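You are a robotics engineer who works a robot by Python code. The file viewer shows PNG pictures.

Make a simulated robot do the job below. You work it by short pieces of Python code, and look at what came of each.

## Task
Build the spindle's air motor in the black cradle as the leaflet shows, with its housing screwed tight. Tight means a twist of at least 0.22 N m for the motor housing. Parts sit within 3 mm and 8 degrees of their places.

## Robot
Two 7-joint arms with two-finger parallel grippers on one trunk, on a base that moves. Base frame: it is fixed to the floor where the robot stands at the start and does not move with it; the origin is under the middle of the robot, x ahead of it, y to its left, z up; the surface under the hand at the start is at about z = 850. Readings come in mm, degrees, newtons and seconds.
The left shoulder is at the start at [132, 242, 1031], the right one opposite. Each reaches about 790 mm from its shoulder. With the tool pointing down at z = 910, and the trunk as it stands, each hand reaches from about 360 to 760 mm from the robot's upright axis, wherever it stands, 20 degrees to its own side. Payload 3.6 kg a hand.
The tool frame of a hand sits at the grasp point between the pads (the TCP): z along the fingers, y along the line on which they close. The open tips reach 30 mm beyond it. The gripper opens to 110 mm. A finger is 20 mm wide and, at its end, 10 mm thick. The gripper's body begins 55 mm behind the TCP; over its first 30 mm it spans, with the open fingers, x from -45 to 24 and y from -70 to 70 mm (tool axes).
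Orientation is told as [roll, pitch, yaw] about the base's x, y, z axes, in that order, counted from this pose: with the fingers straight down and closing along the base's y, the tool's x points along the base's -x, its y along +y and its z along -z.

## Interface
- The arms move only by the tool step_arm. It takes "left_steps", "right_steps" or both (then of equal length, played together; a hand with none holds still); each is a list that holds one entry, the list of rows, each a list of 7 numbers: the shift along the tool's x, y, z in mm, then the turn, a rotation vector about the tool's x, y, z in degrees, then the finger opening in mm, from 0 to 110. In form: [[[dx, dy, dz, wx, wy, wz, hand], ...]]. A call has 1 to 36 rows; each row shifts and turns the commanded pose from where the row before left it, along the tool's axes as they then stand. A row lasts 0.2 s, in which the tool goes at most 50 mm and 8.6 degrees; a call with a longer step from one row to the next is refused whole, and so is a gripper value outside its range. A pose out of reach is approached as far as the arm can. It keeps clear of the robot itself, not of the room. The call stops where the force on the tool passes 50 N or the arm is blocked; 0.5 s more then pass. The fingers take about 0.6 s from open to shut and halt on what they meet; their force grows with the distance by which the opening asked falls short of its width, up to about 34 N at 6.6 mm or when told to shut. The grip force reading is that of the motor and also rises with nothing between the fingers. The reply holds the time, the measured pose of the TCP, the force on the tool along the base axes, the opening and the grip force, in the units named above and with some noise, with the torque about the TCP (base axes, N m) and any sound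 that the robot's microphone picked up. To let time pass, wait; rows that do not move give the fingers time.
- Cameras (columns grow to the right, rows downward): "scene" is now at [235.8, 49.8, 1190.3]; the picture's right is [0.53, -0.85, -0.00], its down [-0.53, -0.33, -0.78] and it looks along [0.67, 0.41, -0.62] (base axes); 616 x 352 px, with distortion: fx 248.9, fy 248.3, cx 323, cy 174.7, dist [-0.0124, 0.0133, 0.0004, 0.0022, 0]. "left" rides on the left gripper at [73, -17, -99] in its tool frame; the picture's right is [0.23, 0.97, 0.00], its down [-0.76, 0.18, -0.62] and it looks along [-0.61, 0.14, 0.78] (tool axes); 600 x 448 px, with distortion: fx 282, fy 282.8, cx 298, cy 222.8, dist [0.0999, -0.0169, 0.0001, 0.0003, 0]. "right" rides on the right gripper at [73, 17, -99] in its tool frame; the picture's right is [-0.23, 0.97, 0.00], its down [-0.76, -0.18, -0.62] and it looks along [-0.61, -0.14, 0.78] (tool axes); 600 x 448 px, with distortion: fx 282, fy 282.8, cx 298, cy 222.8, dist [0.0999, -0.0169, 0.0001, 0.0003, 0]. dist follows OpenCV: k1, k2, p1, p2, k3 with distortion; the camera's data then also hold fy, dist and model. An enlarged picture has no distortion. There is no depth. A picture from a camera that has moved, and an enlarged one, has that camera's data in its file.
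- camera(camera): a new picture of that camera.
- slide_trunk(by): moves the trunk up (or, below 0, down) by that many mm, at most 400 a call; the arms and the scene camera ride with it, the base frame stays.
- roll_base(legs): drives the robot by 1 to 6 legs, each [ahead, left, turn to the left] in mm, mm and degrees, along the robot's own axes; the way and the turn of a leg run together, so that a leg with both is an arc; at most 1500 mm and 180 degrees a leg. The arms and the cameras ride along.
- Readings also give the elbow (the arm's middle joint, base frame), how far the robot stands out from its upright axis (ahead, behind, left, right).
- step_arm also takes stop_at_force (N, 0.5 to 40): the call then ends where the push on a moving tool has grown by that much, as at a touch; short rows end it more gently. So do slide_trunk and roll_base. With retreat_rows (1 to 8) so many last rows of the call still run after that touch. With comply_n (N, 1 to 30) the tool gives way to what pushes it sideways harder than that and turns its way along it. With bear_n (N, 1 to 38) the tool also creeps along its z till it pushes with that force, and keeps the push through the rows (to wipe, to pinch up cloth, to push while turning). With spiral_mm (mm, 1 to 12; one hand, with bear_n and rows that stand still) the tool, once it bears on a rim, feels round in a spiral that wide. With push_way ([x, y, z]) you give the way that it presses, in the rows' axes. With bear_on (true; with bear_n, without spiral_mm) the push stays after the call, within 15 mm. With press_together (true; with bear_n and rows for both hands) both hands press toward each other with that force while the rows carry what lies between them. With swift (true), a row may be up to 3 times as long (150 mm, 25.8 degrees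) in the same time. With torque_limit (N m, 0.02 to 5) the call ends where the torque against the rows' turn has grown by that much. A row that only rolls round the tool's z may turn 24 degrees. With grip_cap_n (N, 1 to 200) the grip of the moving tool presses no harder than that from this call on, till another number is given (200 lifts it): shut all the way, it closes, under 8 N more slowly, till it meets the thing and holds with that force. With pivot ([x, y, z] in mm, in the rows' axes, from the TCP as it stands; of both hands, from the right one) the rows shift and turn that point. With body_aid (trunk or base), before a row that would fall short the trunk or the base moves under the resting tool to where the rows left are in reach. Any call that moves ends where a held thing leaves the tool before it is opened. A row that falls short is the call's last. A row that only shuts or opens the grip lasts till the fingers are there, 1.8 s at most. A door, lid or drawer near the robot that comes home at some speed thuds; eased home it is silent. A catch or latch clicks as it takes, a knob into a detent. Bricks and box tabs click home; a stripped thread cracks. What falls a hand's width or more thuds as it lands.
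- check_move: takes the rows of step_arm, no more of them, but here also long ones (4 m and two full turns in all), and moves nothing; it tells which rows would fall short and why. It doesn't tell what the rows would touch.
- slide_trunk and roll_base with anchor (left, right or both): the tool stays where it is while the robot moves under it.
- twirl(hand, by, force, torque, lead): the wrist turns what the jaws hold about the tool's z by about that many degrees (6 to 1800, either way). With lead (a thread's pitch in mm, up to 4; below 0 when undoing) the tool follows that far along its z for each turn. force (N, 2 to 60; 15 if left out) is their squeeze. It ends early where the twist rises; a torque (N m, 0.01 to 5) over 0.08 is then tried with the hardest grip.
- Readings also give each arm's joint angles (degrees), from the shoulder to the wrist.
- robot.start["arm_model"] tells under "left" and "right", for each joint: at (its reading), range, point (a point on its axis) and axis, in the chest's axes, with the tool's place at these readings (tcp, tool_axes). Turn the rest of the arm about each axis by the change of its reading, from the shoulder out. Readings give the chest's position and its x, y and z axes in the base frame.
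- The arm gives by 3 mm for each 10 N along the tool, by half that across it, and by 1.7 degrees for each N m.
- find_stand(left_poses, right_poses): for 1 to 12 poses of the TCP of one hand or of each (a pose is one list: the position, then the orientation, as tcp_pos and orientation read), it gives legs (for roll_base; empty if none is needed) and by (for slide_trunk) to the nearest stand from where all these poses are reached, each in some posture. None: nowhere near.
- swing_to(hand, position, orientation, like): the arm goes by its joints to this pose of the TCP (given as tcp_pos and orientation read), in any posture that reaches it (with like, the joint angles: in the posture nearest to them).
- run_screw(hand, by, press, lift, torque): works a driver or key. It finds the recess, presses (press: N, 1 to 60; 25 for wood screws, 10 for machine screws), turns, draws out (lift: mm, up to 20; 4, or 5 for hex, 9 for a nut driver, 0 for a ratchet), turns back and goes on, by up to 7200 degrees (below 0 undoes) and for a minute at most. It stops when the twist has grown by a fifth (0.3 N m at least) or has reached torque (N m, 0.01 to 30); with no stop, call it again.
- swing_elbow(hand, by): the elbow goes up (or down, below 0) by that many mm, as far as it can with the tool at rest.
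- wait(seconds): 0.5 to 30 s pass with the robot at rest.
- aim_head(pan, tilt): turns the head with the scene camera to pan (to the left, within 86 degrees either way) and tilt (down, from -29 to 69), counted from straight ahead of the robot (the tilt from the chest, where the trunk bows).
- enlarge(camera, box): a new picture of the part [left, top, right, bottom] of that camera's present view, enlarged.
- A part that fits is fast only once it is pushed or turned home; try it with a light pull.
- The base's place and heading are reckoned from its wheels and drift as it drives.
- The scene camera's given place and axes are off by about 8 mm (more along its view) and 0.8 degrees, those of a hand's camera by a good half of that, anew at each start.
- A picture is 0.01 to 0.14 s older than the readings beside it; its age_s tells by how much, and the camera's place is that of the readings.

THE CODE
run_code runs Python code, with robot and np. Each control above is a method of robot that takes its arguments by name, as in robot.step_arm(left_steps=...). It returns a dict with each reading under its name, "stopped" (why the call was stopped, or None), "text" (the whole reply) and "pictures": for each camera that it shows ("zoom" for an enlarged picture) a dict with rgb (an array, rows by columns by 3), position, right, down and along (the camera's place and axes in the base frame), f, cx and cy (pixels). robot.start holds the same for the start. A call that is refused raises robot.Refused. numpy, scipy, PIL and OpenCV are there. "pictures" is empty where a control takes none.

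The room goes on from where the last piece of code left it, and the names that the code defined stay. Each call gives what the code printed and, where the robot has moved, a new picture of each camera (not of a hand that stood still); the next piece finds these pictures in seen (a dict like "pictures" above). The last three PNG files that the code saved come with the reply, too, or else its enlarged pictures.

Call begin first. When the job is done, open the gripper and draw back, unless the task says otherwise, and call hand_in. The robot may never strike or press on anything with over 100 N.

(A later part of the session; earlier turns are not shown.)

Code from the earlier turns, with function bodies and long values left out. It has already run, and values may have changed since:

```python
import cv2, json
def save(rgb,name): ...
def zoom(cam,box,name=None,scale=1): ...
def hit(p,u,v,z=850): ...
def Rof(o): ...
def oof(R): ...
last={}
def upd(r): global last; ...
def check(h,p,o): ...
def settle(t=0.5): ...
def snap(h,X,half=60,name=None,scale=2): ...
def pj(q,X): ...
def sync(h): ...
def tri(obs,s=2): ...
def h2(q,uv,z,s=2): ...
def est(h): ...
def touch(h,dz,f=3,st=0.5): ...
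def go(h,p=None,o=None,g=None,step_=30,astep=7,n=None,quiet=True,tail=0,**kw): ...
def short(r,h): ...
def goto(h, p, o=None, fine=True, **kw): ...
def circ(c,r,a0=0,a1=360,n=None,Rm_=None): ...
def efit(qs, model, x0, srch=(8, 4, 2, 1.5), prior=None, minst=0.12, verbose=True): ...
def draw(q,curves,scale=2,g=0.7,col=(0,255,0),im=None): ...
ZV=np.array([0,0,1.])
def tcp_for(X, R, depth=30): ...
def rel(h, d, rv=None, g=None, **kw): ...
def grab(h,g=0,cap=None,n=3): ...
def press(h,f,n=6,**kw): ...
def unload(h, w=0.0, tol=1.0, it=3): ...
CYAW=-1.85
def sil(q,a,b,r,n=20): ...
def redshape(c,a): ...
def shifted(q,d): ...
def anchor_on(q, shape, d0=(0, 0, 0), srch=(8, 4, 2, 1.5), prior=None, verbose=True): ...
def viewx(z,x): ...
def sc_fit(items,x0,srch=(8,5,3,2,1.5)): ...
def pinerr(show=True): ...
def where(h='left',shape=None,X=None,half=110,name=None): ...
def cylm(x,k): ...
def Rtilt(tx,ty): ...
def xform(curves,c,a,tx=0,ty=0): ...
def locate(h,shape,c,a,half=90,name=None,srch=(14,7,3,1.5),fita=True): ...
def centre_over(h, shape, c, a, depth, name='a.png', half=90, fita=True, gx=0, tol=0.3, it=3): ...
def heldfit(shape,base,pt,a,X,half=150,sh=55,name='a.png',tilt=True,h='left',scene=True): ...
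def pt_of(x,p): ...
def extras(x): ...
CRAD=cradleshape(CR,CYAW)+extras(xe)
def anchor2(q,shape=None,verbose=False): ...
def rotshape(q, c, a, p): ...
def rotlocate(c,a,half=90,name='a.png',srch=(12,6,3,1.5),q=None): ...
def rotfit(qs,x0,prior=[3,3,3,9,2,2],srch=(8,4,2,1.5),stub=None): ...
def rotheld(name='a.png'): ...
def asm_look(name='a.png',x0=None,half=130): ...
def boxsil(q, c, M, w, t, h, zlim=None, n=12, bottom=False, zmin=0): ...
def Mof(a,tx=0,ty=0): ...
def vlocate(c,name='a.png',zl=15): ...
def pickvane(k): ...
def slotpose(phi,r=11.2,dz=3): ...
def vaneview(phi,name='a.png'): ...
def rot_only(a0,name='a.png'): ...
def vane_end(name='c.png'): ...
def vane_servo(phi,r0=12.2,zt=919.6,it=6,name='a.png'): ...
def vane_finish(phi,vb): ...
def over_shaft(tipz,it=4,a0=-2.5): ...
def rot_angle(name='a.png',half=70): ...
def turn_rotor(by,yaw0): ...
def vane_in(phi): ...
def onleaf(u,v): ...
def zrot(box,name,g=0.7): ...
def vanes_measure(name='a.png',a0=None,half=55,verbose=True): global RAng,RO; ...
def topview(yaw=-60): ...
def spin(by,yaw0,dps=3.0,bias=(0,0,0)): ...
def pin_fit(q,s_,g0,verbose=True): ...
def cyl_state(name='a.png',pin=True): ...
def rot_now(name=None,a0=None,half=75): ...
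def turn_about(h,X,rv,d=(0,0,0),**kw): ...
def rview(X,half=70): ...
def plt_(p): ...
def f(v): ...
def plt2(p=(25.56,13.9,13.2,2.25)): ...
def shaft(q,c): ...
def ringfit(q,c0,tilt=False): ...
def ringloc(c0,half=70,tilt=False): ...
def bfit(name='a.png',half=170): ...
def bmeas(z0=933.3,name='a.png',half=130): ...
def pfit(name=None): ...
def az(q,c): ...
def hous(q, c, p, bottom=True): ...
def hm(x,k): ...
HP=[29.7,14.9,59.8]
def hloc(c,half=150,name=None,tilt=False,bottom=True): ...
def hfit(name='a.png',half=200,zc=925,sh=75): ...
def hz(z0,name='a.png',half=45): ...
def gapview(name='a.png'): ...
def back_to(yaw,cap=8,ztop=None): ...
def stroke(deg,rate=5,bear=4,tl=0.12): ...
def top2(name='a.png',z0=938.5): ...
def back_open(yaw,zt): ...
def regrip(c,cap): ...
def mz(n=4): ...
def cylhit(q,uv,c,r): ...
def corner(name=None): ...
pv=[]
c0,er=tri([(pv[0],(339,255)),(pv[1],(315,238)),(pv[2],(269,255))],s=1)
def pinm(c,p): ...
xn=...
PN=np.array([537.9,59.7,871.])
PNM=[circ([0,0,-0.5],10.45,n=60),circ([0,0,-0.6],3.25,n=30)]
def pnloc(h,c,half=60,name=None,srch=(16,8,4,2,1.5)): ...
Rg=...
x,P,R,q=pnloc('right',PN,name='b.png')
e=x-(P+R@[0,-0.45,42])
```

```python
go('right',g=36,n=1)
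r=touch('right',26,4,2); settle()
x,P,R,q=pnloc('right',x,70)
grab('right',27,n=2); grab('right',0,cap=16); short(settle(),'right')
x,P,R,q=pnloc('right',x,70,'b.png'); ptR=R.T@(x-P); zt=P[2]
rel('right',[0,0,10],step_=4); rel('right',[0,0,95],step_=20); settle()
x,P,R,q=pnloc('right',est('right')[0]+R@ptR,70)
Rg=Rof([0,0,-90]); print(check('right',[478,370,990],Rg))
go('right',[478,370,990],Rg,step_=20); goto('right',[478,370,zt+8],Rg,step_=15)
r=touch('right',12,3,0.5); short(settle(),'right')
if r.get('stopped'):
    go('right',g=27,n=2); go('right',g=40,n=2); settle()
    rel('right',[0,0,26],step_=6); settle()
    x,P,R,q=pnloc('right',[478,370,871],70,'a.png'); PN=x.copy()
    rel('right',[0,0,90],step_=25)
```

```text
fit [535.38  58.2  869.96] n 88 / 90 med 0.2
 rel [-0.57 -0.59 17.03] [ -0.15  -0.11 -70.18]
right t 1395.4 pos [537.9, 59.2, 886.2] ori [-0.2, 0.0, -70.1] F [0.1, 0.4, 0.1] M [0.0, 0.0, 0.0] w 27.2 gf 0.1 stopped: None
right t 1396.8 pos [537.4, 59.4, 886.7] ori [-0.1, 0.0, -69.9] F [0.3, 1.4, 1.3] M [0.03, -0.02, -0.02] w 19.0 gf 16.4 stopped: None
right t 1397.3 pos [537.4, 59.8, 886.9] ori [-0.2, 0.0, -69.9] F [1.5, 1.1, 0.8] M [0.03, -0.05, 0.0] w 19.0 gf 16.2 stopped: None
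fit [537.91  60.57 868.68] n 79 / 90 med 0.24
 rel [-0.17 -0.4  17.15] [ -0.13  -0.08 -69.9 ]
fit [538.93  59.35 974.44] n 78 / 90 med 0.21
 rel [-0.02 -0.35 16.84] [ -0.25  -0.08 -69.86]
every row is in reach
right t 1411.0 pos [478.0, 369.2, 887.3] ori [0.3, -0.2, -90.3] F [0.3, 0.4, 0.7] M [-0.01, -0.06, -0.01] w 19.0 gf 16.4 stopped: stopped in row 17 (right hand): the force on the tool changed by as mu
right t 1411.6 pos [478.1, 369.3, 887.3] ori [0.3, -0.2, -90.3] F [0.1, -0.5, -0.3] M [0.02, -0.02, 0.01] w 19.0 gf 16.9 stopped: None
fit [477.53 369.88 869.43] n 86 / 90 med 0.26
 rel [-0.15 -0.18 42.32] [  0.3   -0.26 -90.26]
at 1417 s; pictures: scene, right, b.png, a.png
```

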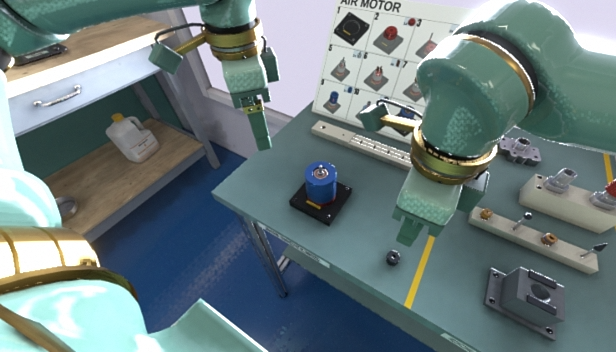

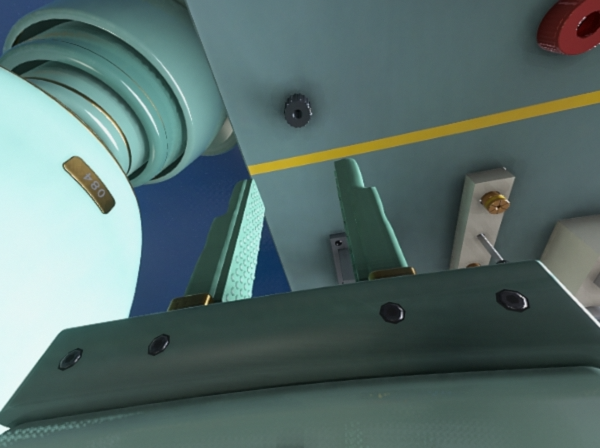

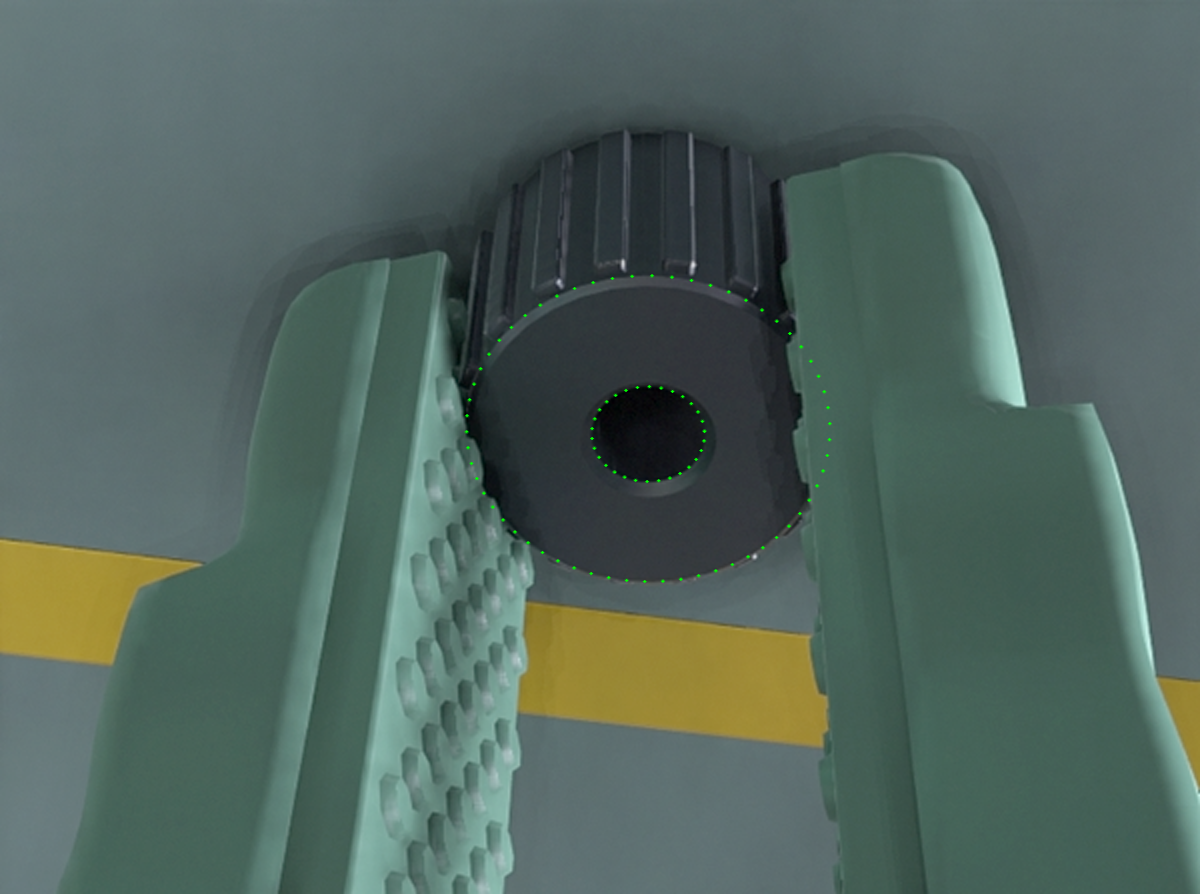

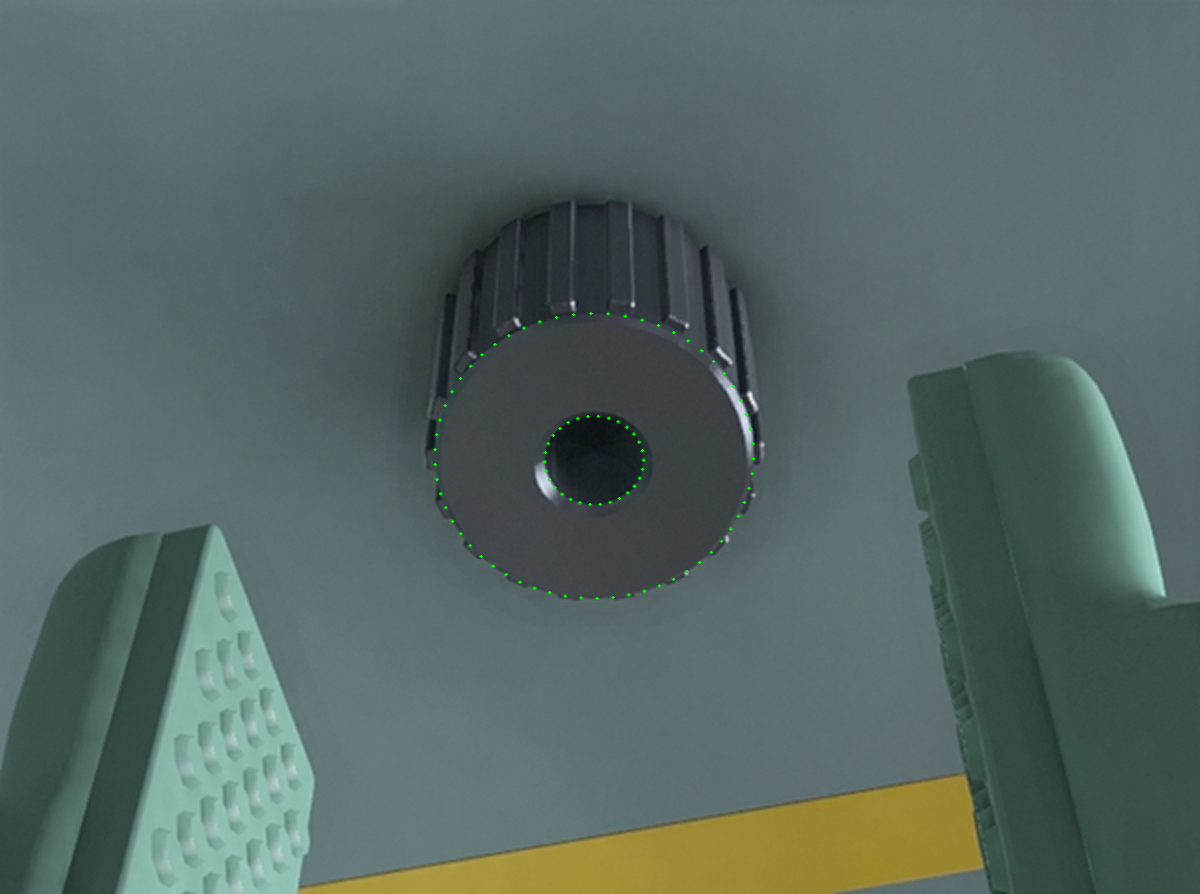

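```python
go('right',[500,-40,1080],[0,0,-70],g=80,step_=25)
z=zoom('scene',[425,120,469,145],'b.png',2)
Rg=Rof([0,0,-41]); go('left',np.array([530,545,1012])-Rg@[-15,0,0],Rg,g=60,step_=25); settle()
q=anchor2(snap('left',[530,545,925],140)); s_=anchor2(snap('scene',[530,545,915],55))
xs=efit([q,s_],lambda x,k:shaft([q,s_][k],x)[2:],[530.6,544.8,917.7],srch=(5,3,1.5))
save(np.hstack([draw(q,shaft(q,xs)[2:],1.5),draw(s_,shaft(s_,xs)[2:],1.9)[:670,200:1000]]),'a.png')
```

```text
(resync) [-3.  -2.8 -1.1]
fit [531.1  544.36 917.4 ] n 74 / 136 med 0.35
at 1422 s; pictures: scene, right, left, b.png, a.png
```

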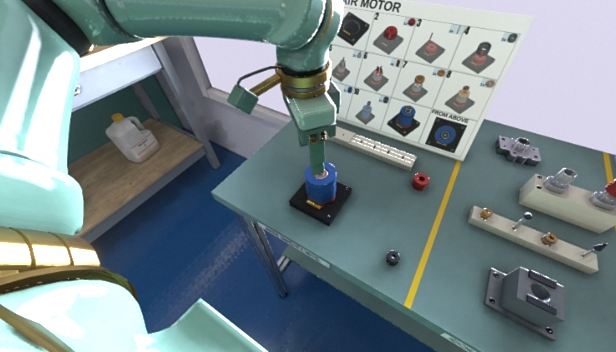

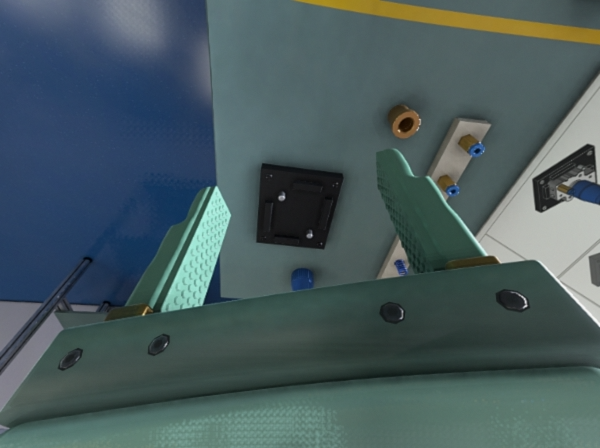

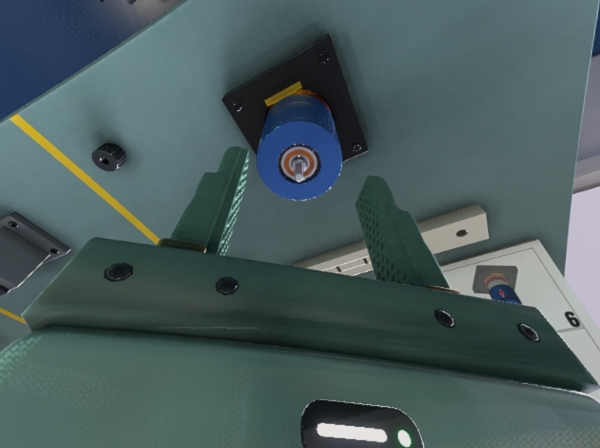

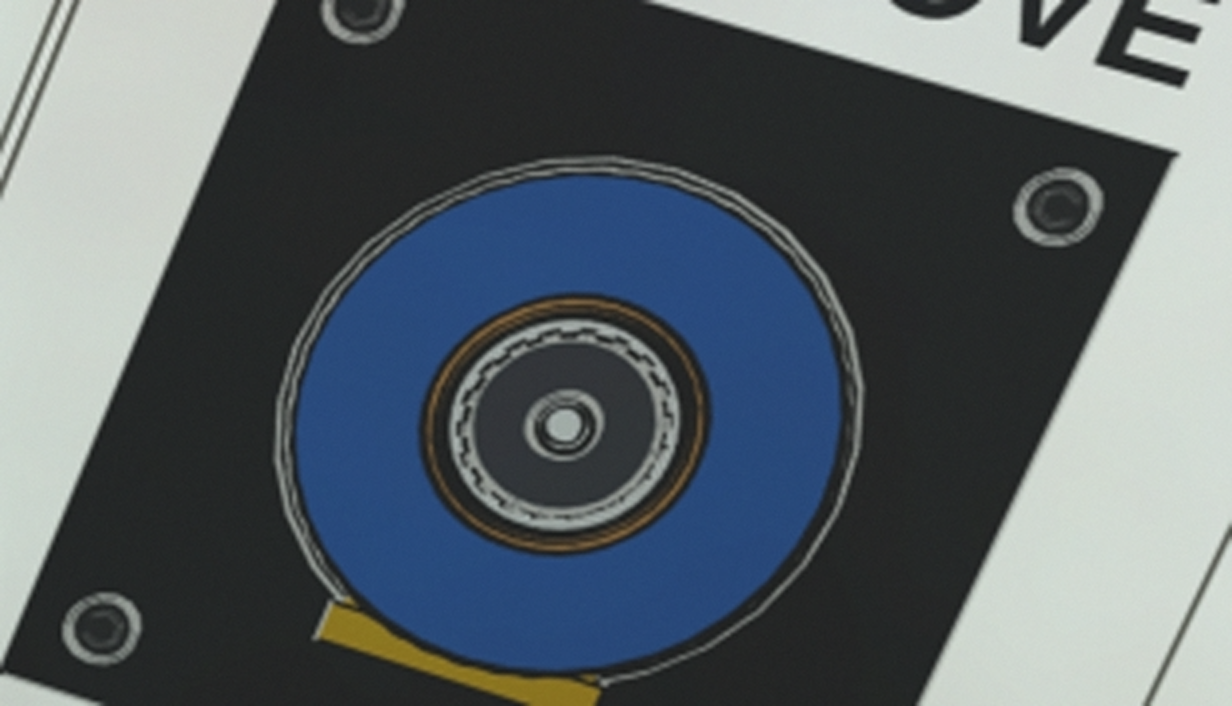

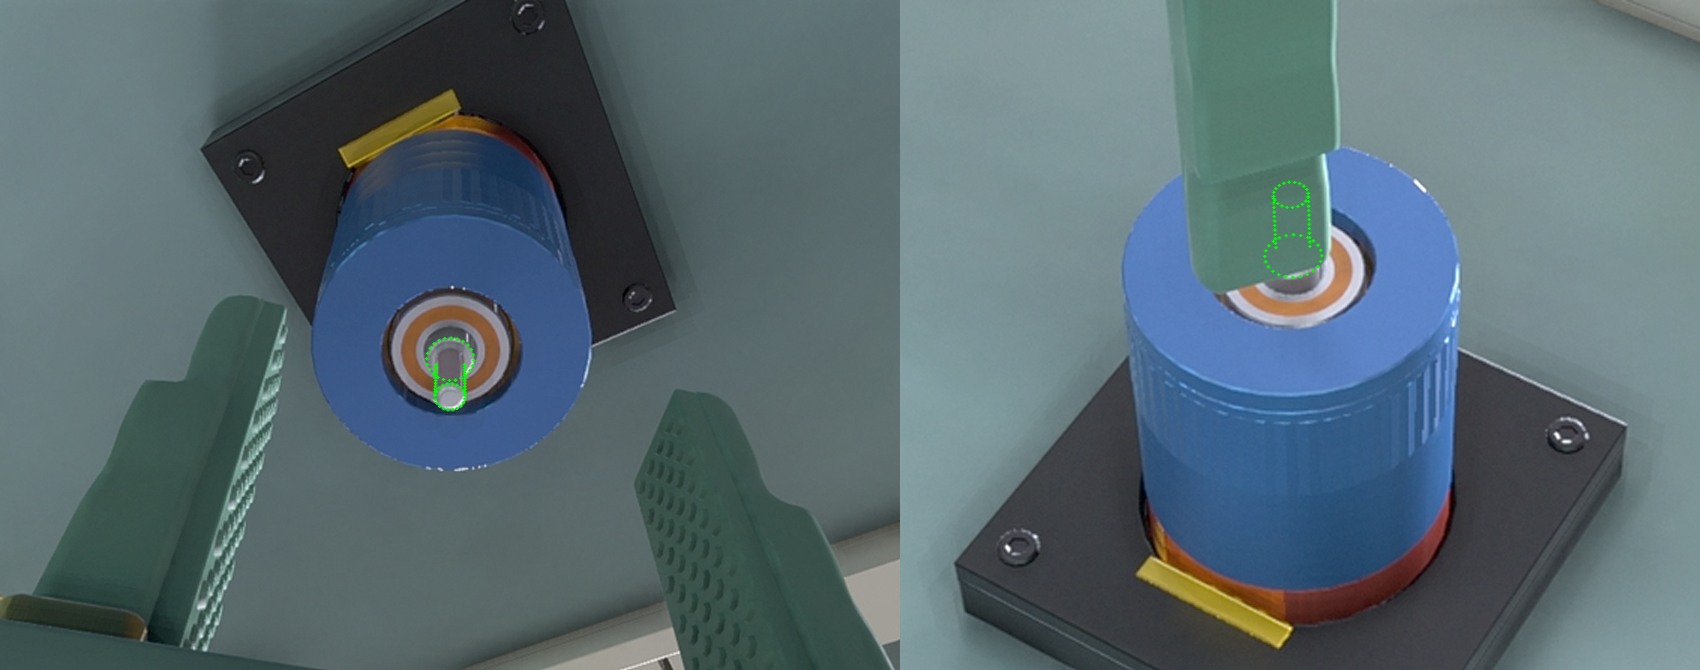

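```python
go('left',np.array([530,545,1015])-Rg@[25,-8,0],Rg,g=76,step_=15); settle()
q=anchor2(snap('left',[530,545,925],140)); s_=anchor2(snap('scene',[530,545,915],55))
xs=efit([q,s_],lambda x,k:shaft([q,s_][k],x)[2:],[531,544.5,917.5],srch=(5,3,1.5)); SH=xs.copy()
save(np.hstack([draw(q,shaft(q,xs)[2:],1.5),draw(s_,shaft(s_,xs)[2:],1.9)[:670,200:1000]]),'b.png')
go('left',np.r_[PN[:2],1015],Rg,g=40,step_=25); goto('left',tcp_for(PN,Rg,44),Rg,step_=20)
x,P,R,q=pnloc('left',PN+[0,0,0.5]); e=x-(P+R@[0,0.45,44]); rel('left',e*[1,1,0],n=2)
r=touch('left',44-e[2]-17.5,4,2); settle()
for i in range(3):
    x,P,R,q=pnloc('left',x,70,'a.png'); e=x-(P+R@[0,0.45,17.5])
    if np.linalg.norm(e[:2])<0.5: break
    if i<2: rel('left',e*[.75,.75,.5],n=2); settle()
```

```text
fit [530.73 544.33 917.64] n 126 / 136 med 0.35
fit [478.24 369.44 869.61] n 85 / 90 med 0.14
 rel [ 0.41  1.06 44.41] [ -0.01  -0.18 -41.31]
fit [476.86 370.04 869.74] n 87 / 90 med 0.17
 rel [-1.13  0.21 18.06] [ -0.03  -0.16 -41.3 ]
fit [477.49 369.62 870.74] n 86 / 90 med 0.17
 rel [-0.38 -0.17 17.34] [ -0.05  -0.23 -41.31]
fit [477.52 369.59 870.68] n 85 / 90 med 0.14
 rel [-0.41 -0.17 17.41] [ -0.05  -0.23 -41.32]
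at 1436 s; pictures: scene, left, b.png, a.png
```

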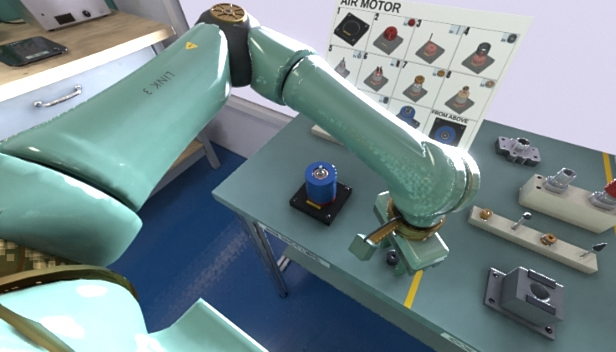

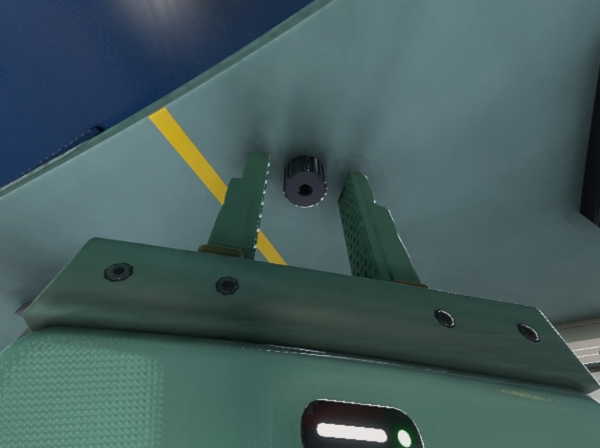

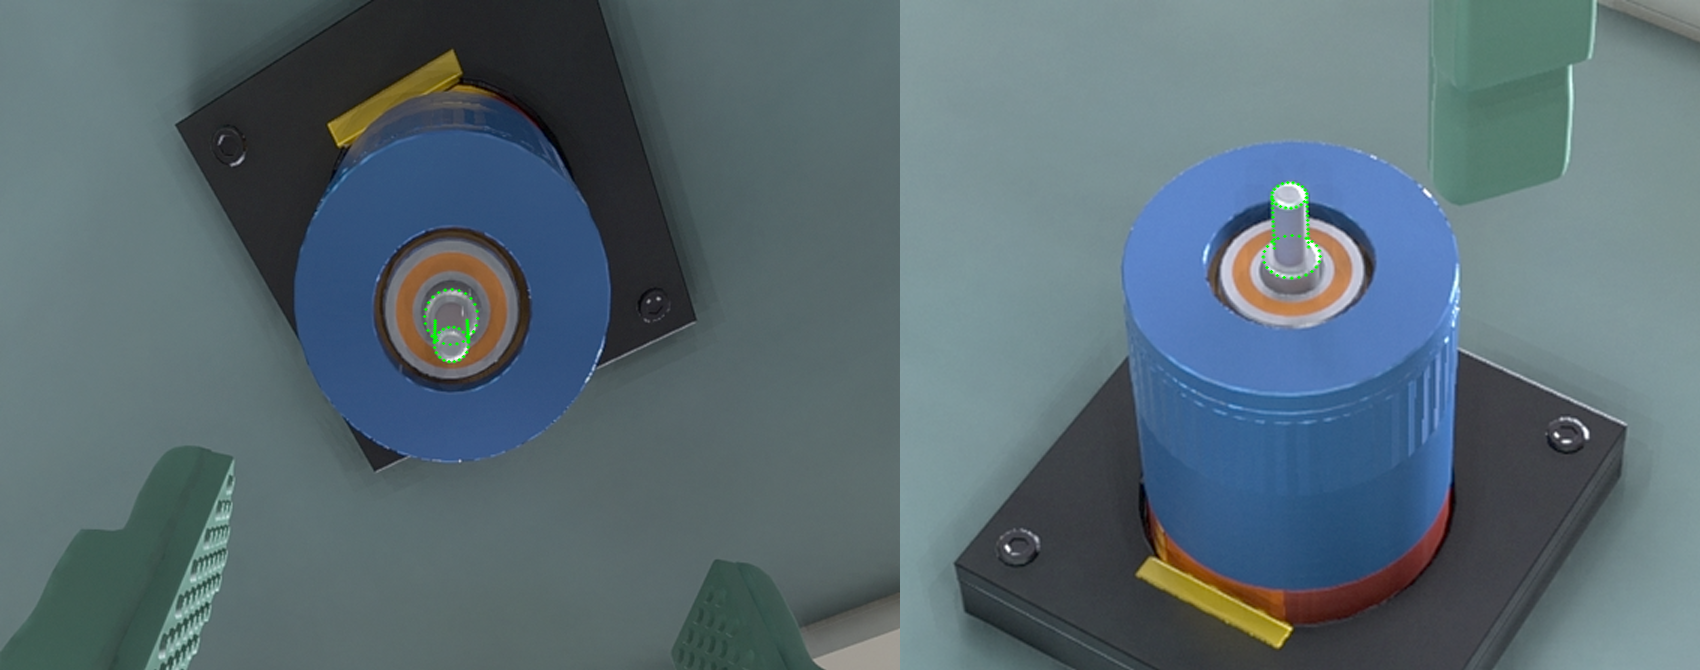

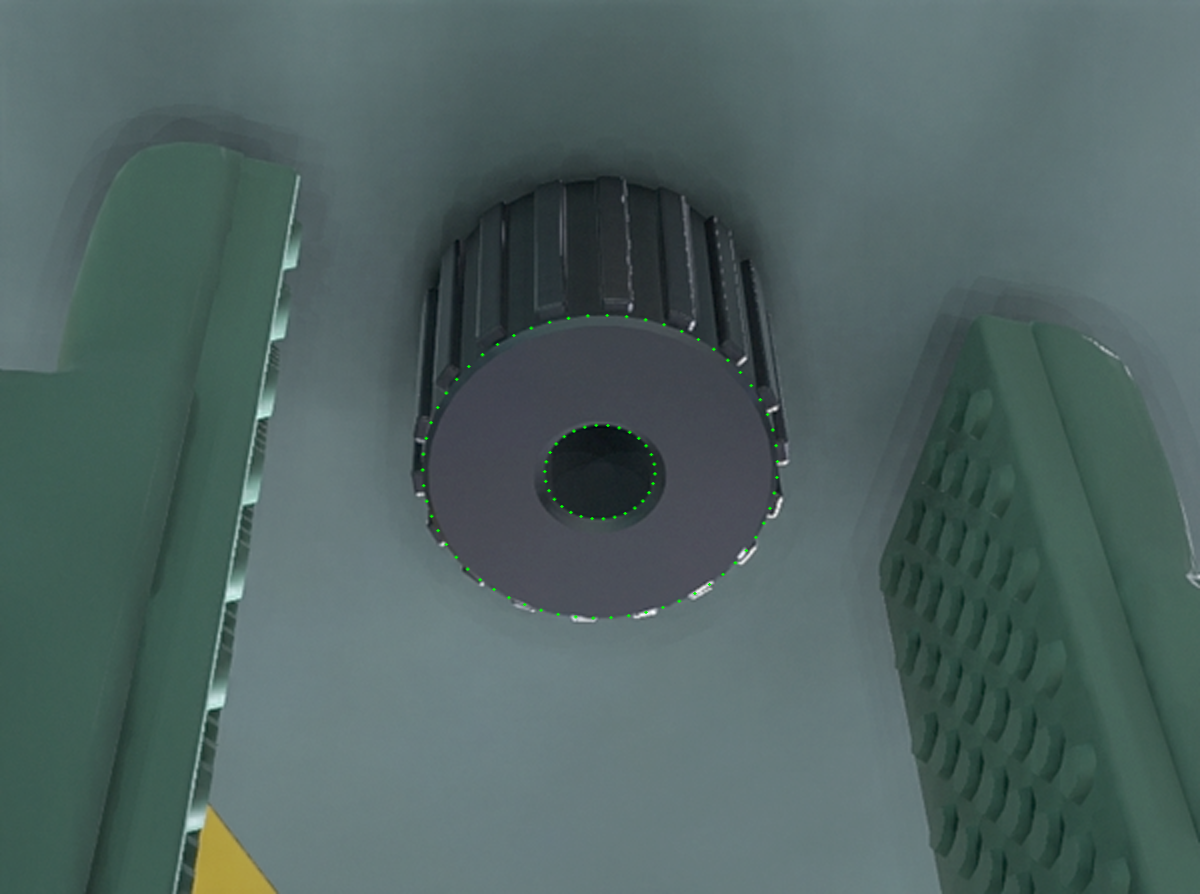

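```python
angs=[]
for uv in [(551,306),(617,304),(680,321),(583,619),(645,613),(701,591)]:
    d=h2(q,uv,x[2]-1.2)-x; angs.append(np.degrees(np.arctan2(d[1],d[0])))
print(np.round(angs,1),np.round(np.mod(angs,20),1))
ph=np.degrees(np.angle(np.mean(np.exp(18j*np.radians(angs)))))/18; yaw_g=oof(R)[2]; print('rib phase',ph)
grab('left',27,n=2); grab('left',0,cap=22); short(settle(),'left')
rel('left',[0,0,10],step_=4); settle()
x,P,R,q=pnloc('left',x+[0,0,10],70,None); pt=R.T@(x-P)
dy=(CYAW+5-ph+5)%10-5; print('turn',dy)
Rg=Rof([0,0,yaw_g+dy])
rel('left',[0,0,115],step_=25)
TG=np.array([SH[0],SH[1],990.])
go('left',TG-Rg@pt,Rg,step_=20); goto('left',TG-[0,0,14]-Rg@pt,Rg,step_=6)
PH=18.0
def nfit(name='a.png',half=160):
    q=anchor2(snap('left',[530,545,930],half)); P,R=q['tool']
    s_=anchor2(snap('scene',[530,545,922],60))
    X=efit([q],lambda x,k:xform(PNM,x,0),P+R@pt,srch=(3,1.5),prior=[.2,.2,.2],minst=0.05,verbose=False)
    cb=X+R@[0,0,PH]
    if name: save(np.hstack([draw(q,xform(PNM,X,0)+CRAD,1.5),draw(s_,xform(PNM,X,0)+xform(PNM[:1],cb+ZV,0),1.9)[:670,200:1000]]),name)
    print('pinion top',X.round(2),'bottom',cb.round(2),'to shaft',(SH-cb)[:2].round(2),'in tool',(R.T@(X-P)).round(2),oof(R).round(2)); return X,cb
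X,cb=nfit()
```

```text
[166.6 146.9 126.8 -32.9 -12.9   6.9] [6.6 6.9 6.8 7.1 7.1 6.9]
rib phase 6.903895472756521
left t 1438.2 pos [477.5, 369.4, 887.3] ori [-0.1, -0.1, -41.2] F [0.9, -0.8, 0.3] M [-0.03, -0.02, 0.01] w 28.3 gf 0.0 stopped: None
left t 1439.6 pos [477.8, 369.3, 887.5] ori [-0.3, 0.0, -41.4] F [-1.2, -0.8, 0.5] M [0.0, 0.01, 0.0] w 18.9 gf 20.3 stopped: None
left t 1440.1 pos [477.8, 369.4, 887.5] ori [-0.2, 0.0, -41.4] F [-0.7, -0.3, 0.9] M [-0.03, 0.01, 0.0] w 18.9 gf 19.9 stopped: None
fit [477.65 369.83 878.65] n 78 / 90 med 0.24
 rel [-0.07  0.41 18.  ] [ -0.1   -0.07 -41.29]
turn -3.7538954727565215
pinion top [530.08 543.82 974.87] bottom [530.12 543.68 956.87] to shaft [0.6  0.65] in tool [-0.16  0.45 18.24] [ -0.19  -0.42 -45.52]
at 1448 s; pictures: scene, left, a.png
```

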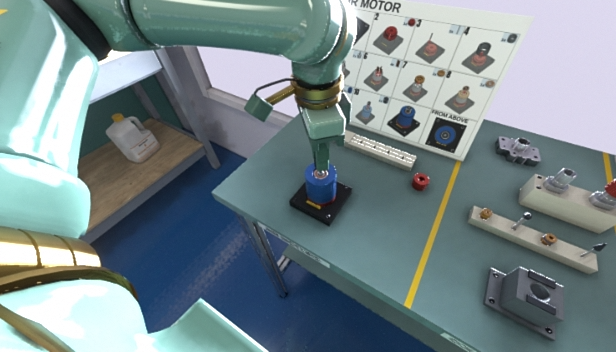

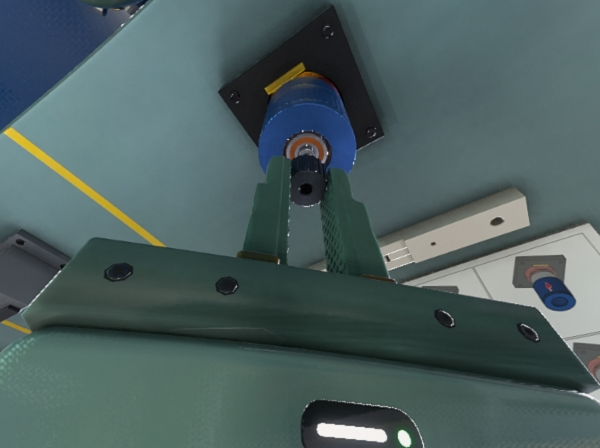

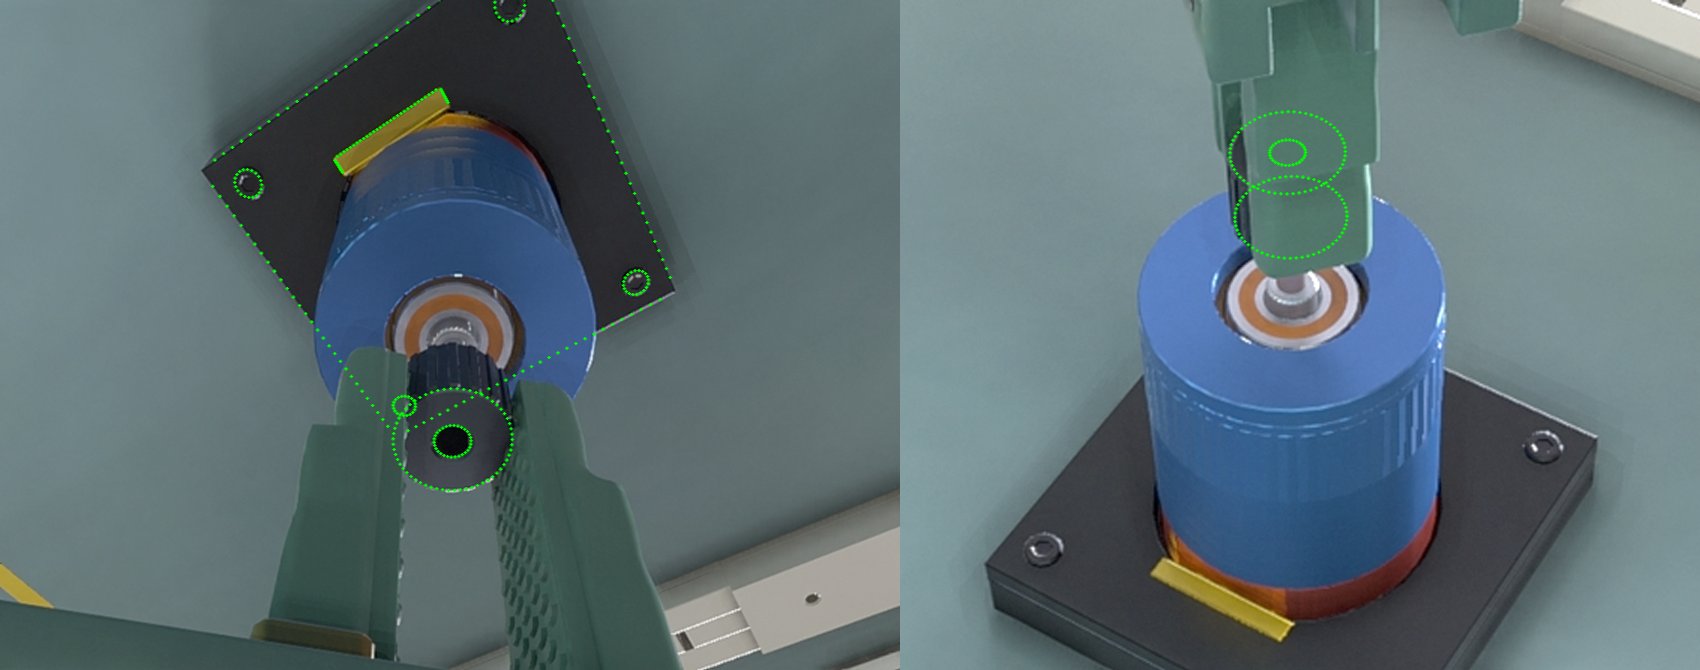

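```python
turn_about('left',cb,[0.1,0.25,0],np.r_[(SH-cb)[:2]*0.8,-0.5],n=2); settle(); X,cb=nfit(None)
for i in range(4):
    e=(SH-cb)[:2]
    if np.linalg.norm(e)<0.4: break
    rel('left',np.r_[e*0.7,0],n=2); settle(); X,cb=nfit(None)
r=touch('left',21,3,0.6); short(settle(),'left'); X,cb=nfit()
```

```text
pinion top [530.71 544.6  974.83] bottom [530.76 544.47 956.83] to shaft [-0.03 -0.13] in tool [-0.11  0.4  18.19] [ -0.18  -0.4  -45.56]
left t 1457.1 pos [529.6, 544.9, 974.3] ori [0.0, -0.4, -45.5] F [1.0, 1.5, -1.7] M [0.18, -0.06, -0.02] w 18.9 gf 19.4 stopped: stopped in row 35 (left hand): the force on the tool changed by as muc
  + heard : snap
left t 1457.6 pos [529.6, 544.9, 974.3] ori [0.0, -0.3, -45.5] F [1.1, 2.9, -1.8] M [0.16, -0.03, 0.02] w 18.9 gf 19.7 stopped: None
pinion top [530.68 543.94 955.81] bottom [530.74 543.91 937.81] to shaft [-0.01  0.42] in tool [-0.21  0.42 18.3 ] [  0.06  -0.19 -45.47]
at 1458 s; pictures: scene, left, a.png
```

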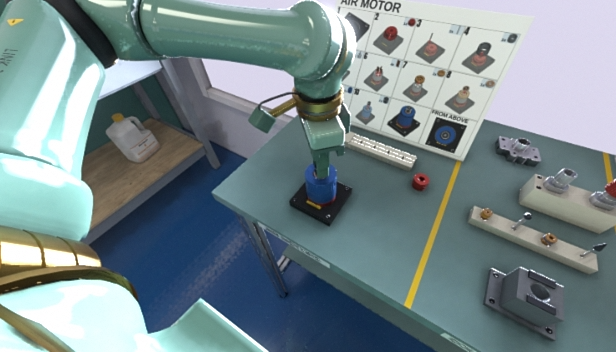

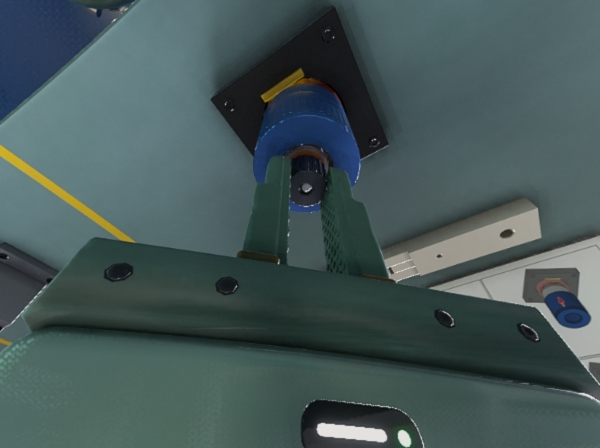

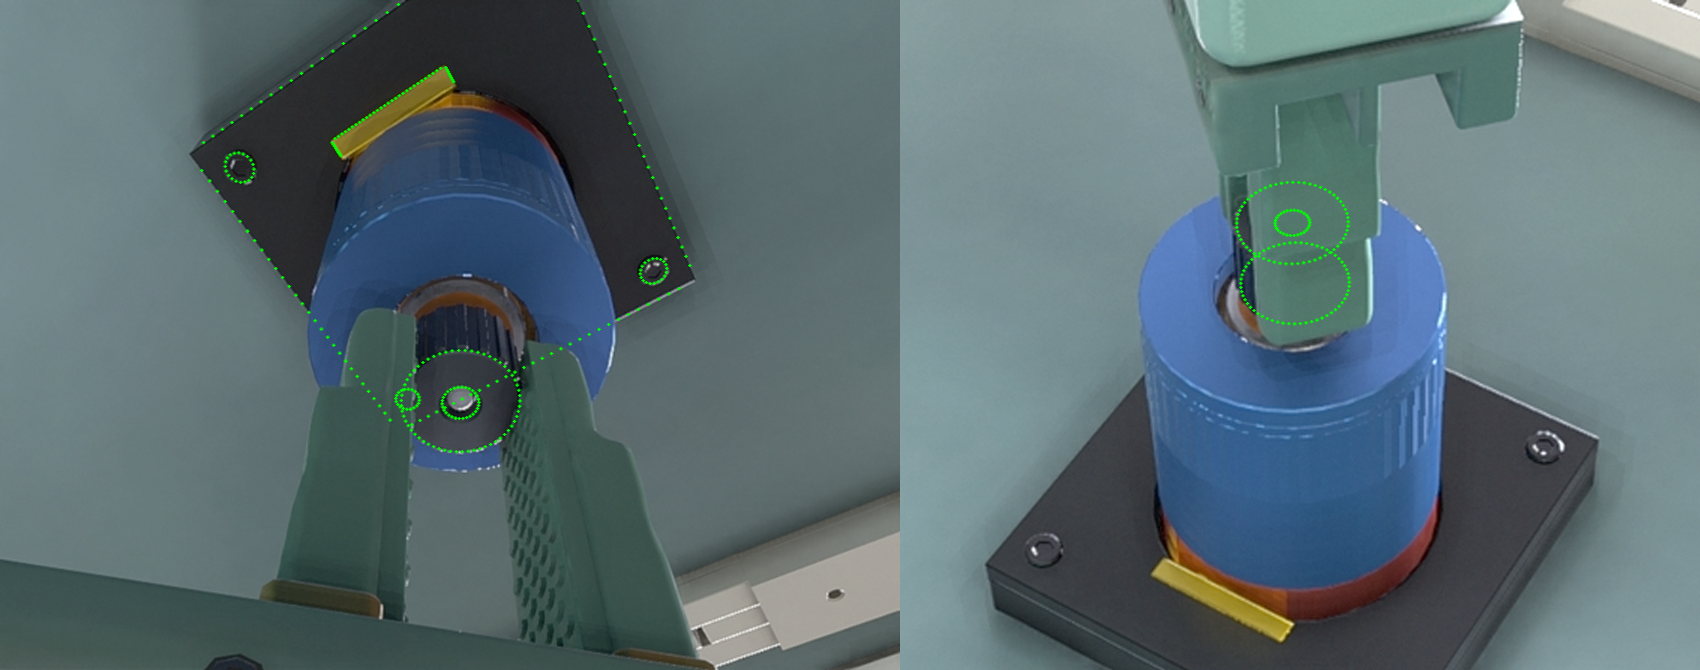

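```python
rel('left',[0.1,0.35,0],n=2); short(settle(),'left')
press('left',10); unload('left')
go('left',g=25,n=3); go('left',g=44,n=2); settle(); sync('left')
rel('left',[0,0,45],step_=8)
Rg=Rof([0,0,-41]); go('left',np.array([530,545,1020])-Rg@[25,-8,0],Rg,g=80,step_=15); settle()
q=anchor2(snap('left',[530,545,925],130)); s_=anchor2(snap('scene',[530,545,912],58)); qs=[q,s_]
xn=efit(qs,lambda x,k:xform(PNM,x[:3],0,x[3],x[4]),np.r_[X,0,0],srch=(4,2,1.5),prior=[2,2,2,3,3],minst=0.05)
xh=efit(qs,lambda x,k:hous(qs[k],x,HP)+(sil(s_,x-ZV*33,x-ZV*57,HP[0],12) if k else []),[530.5,544.8,936.5],srch=(4,2,1.5))
print('corner',corner())
save(draw(q,[]),'a.png'); save(draw(s_,[]),'b.png')
```

```text
left t 1458.6 pos [529.8, 545.1, 974.2] ori [-0.1, -0.4, -45.5] F [-0.8, 1.6, 0.9] M [0.05, 0.03, -0.01] w 18.9 gf 20.0 stopped: None
left t 1459.9 pos [529.8, 545.1, 974.2] ori [-0.1, -0.4, -45.5] F [-2.6, 1.0, 7.5] M [0.09, 0.12, -0.02] w 18.9 gf 20.0 stopped: None
  mean F [-1.61, 1.23, 8.42]
  (resync) [-1.5  0.2 -4.1]
unloaded [-1.09  0.66  1.46] [529.7 544.6 974.4]
fit [530.52 544.24 955.47   0.84   1.1 ] n 163 / 180 med 0.37
fit [530.42 544.58 936.59] n 244 / 244 med 0.35
corner (np.float64(205.55), np.float64(0.23))
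at 1468 s; pictures: scene, left, a.png, b.png
```

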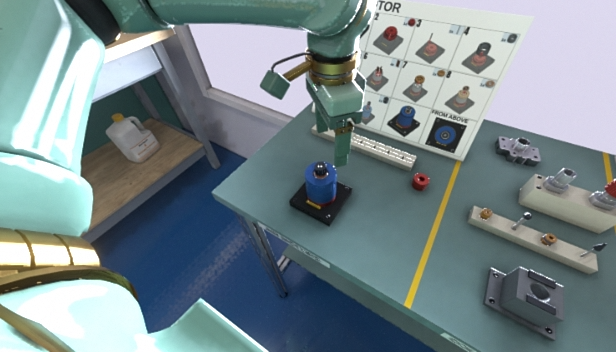

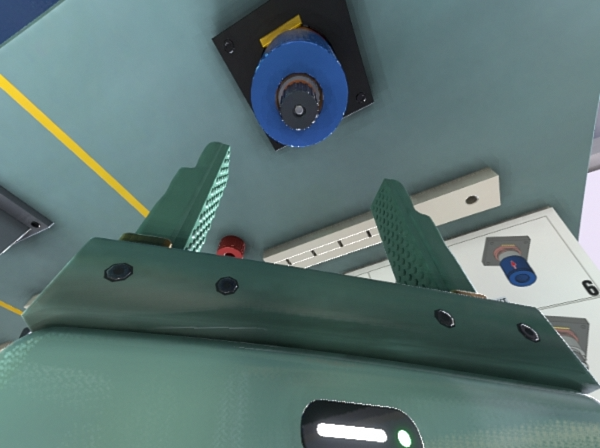

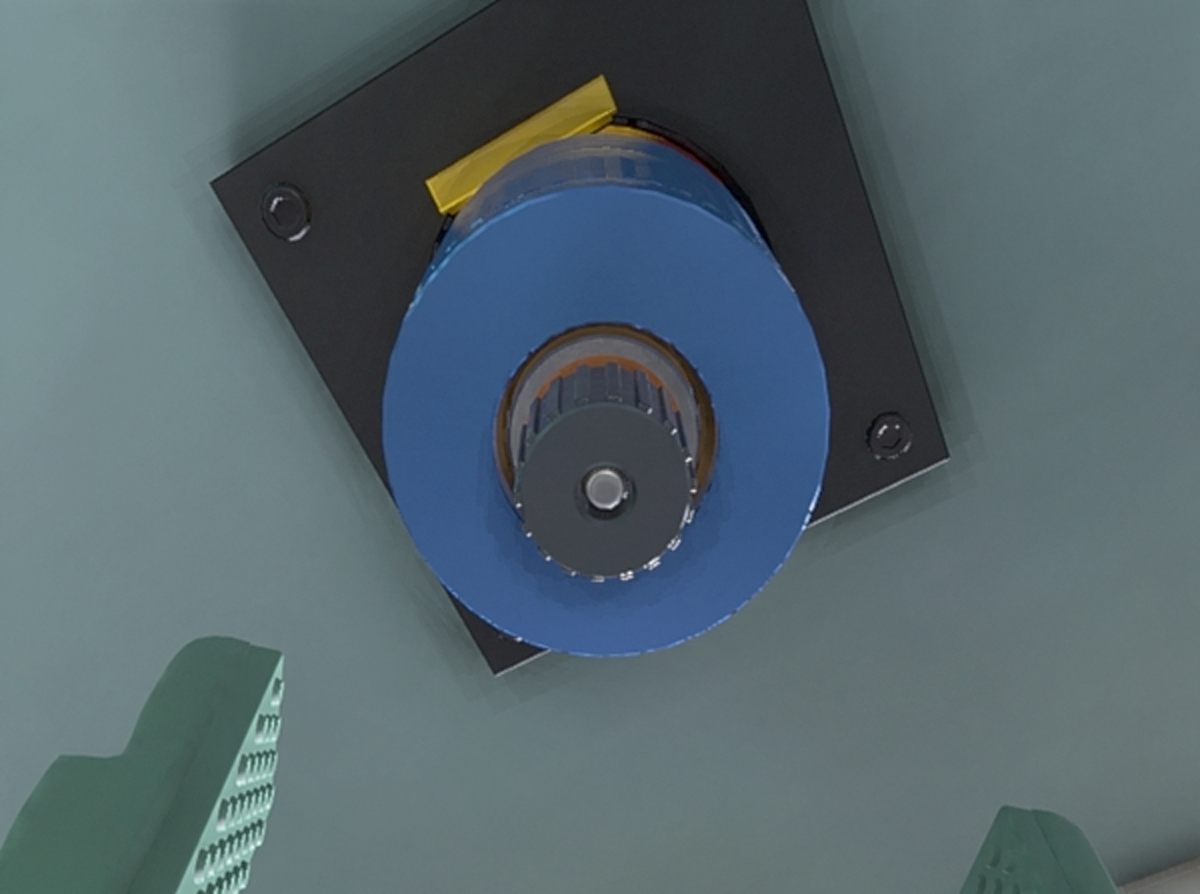

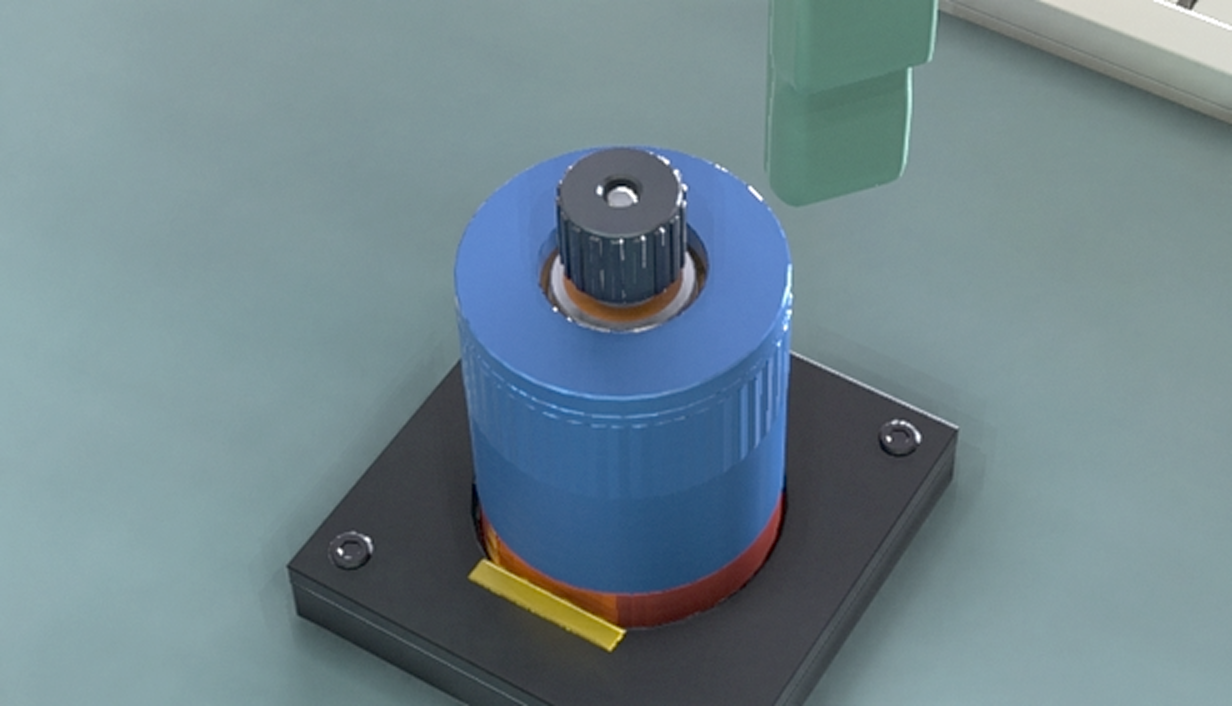

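```python
go('left',[480,670,1080],[0,0,-41],g=110,step_=25)
go('right',[490,-60,1090],g=110,step_=25)
settle(1.0)
s_=snap('scene',[530,545,905],60,'c.png')
upd(robot.aim_head(pan=-8,tilt=45))
p=robot.camera(camera='scene')['pictures']['scene']
save(cv2.resize(p['rgb'],None,fx=2.4,fy=2.4,interpolation=cv2.INTER_CUBIC),'a.png')
save(cv2.resize(robot.start['pictures']['scene']['rgb'],None,fx=2.4,fy=2.4,interpolation=cv2.INTER_CUBIC),'b.png')
short(last,'left'); short(last,'right')
```

```text
left t 1473.2 pos [478.5, 668.3, 1080.5] ori [0.3, 0.1, -40.8] F [-0.3, -0.7, -0.2] M [-0.02, -0.04, 0.0] w 109.9 gf 0.2 stopped: None
right t 1473.2 pos [487.8, -58.4, 1090.5] ori [0.2, 0.1, -70.2] F [0.5, 0.6, -0.2] M [0.01, -0.01, -0.02] w 109.8 gf 0.0 stopped: None
at 1473 s; pictures: scene, right, left, c.png, a.png, b.png
```

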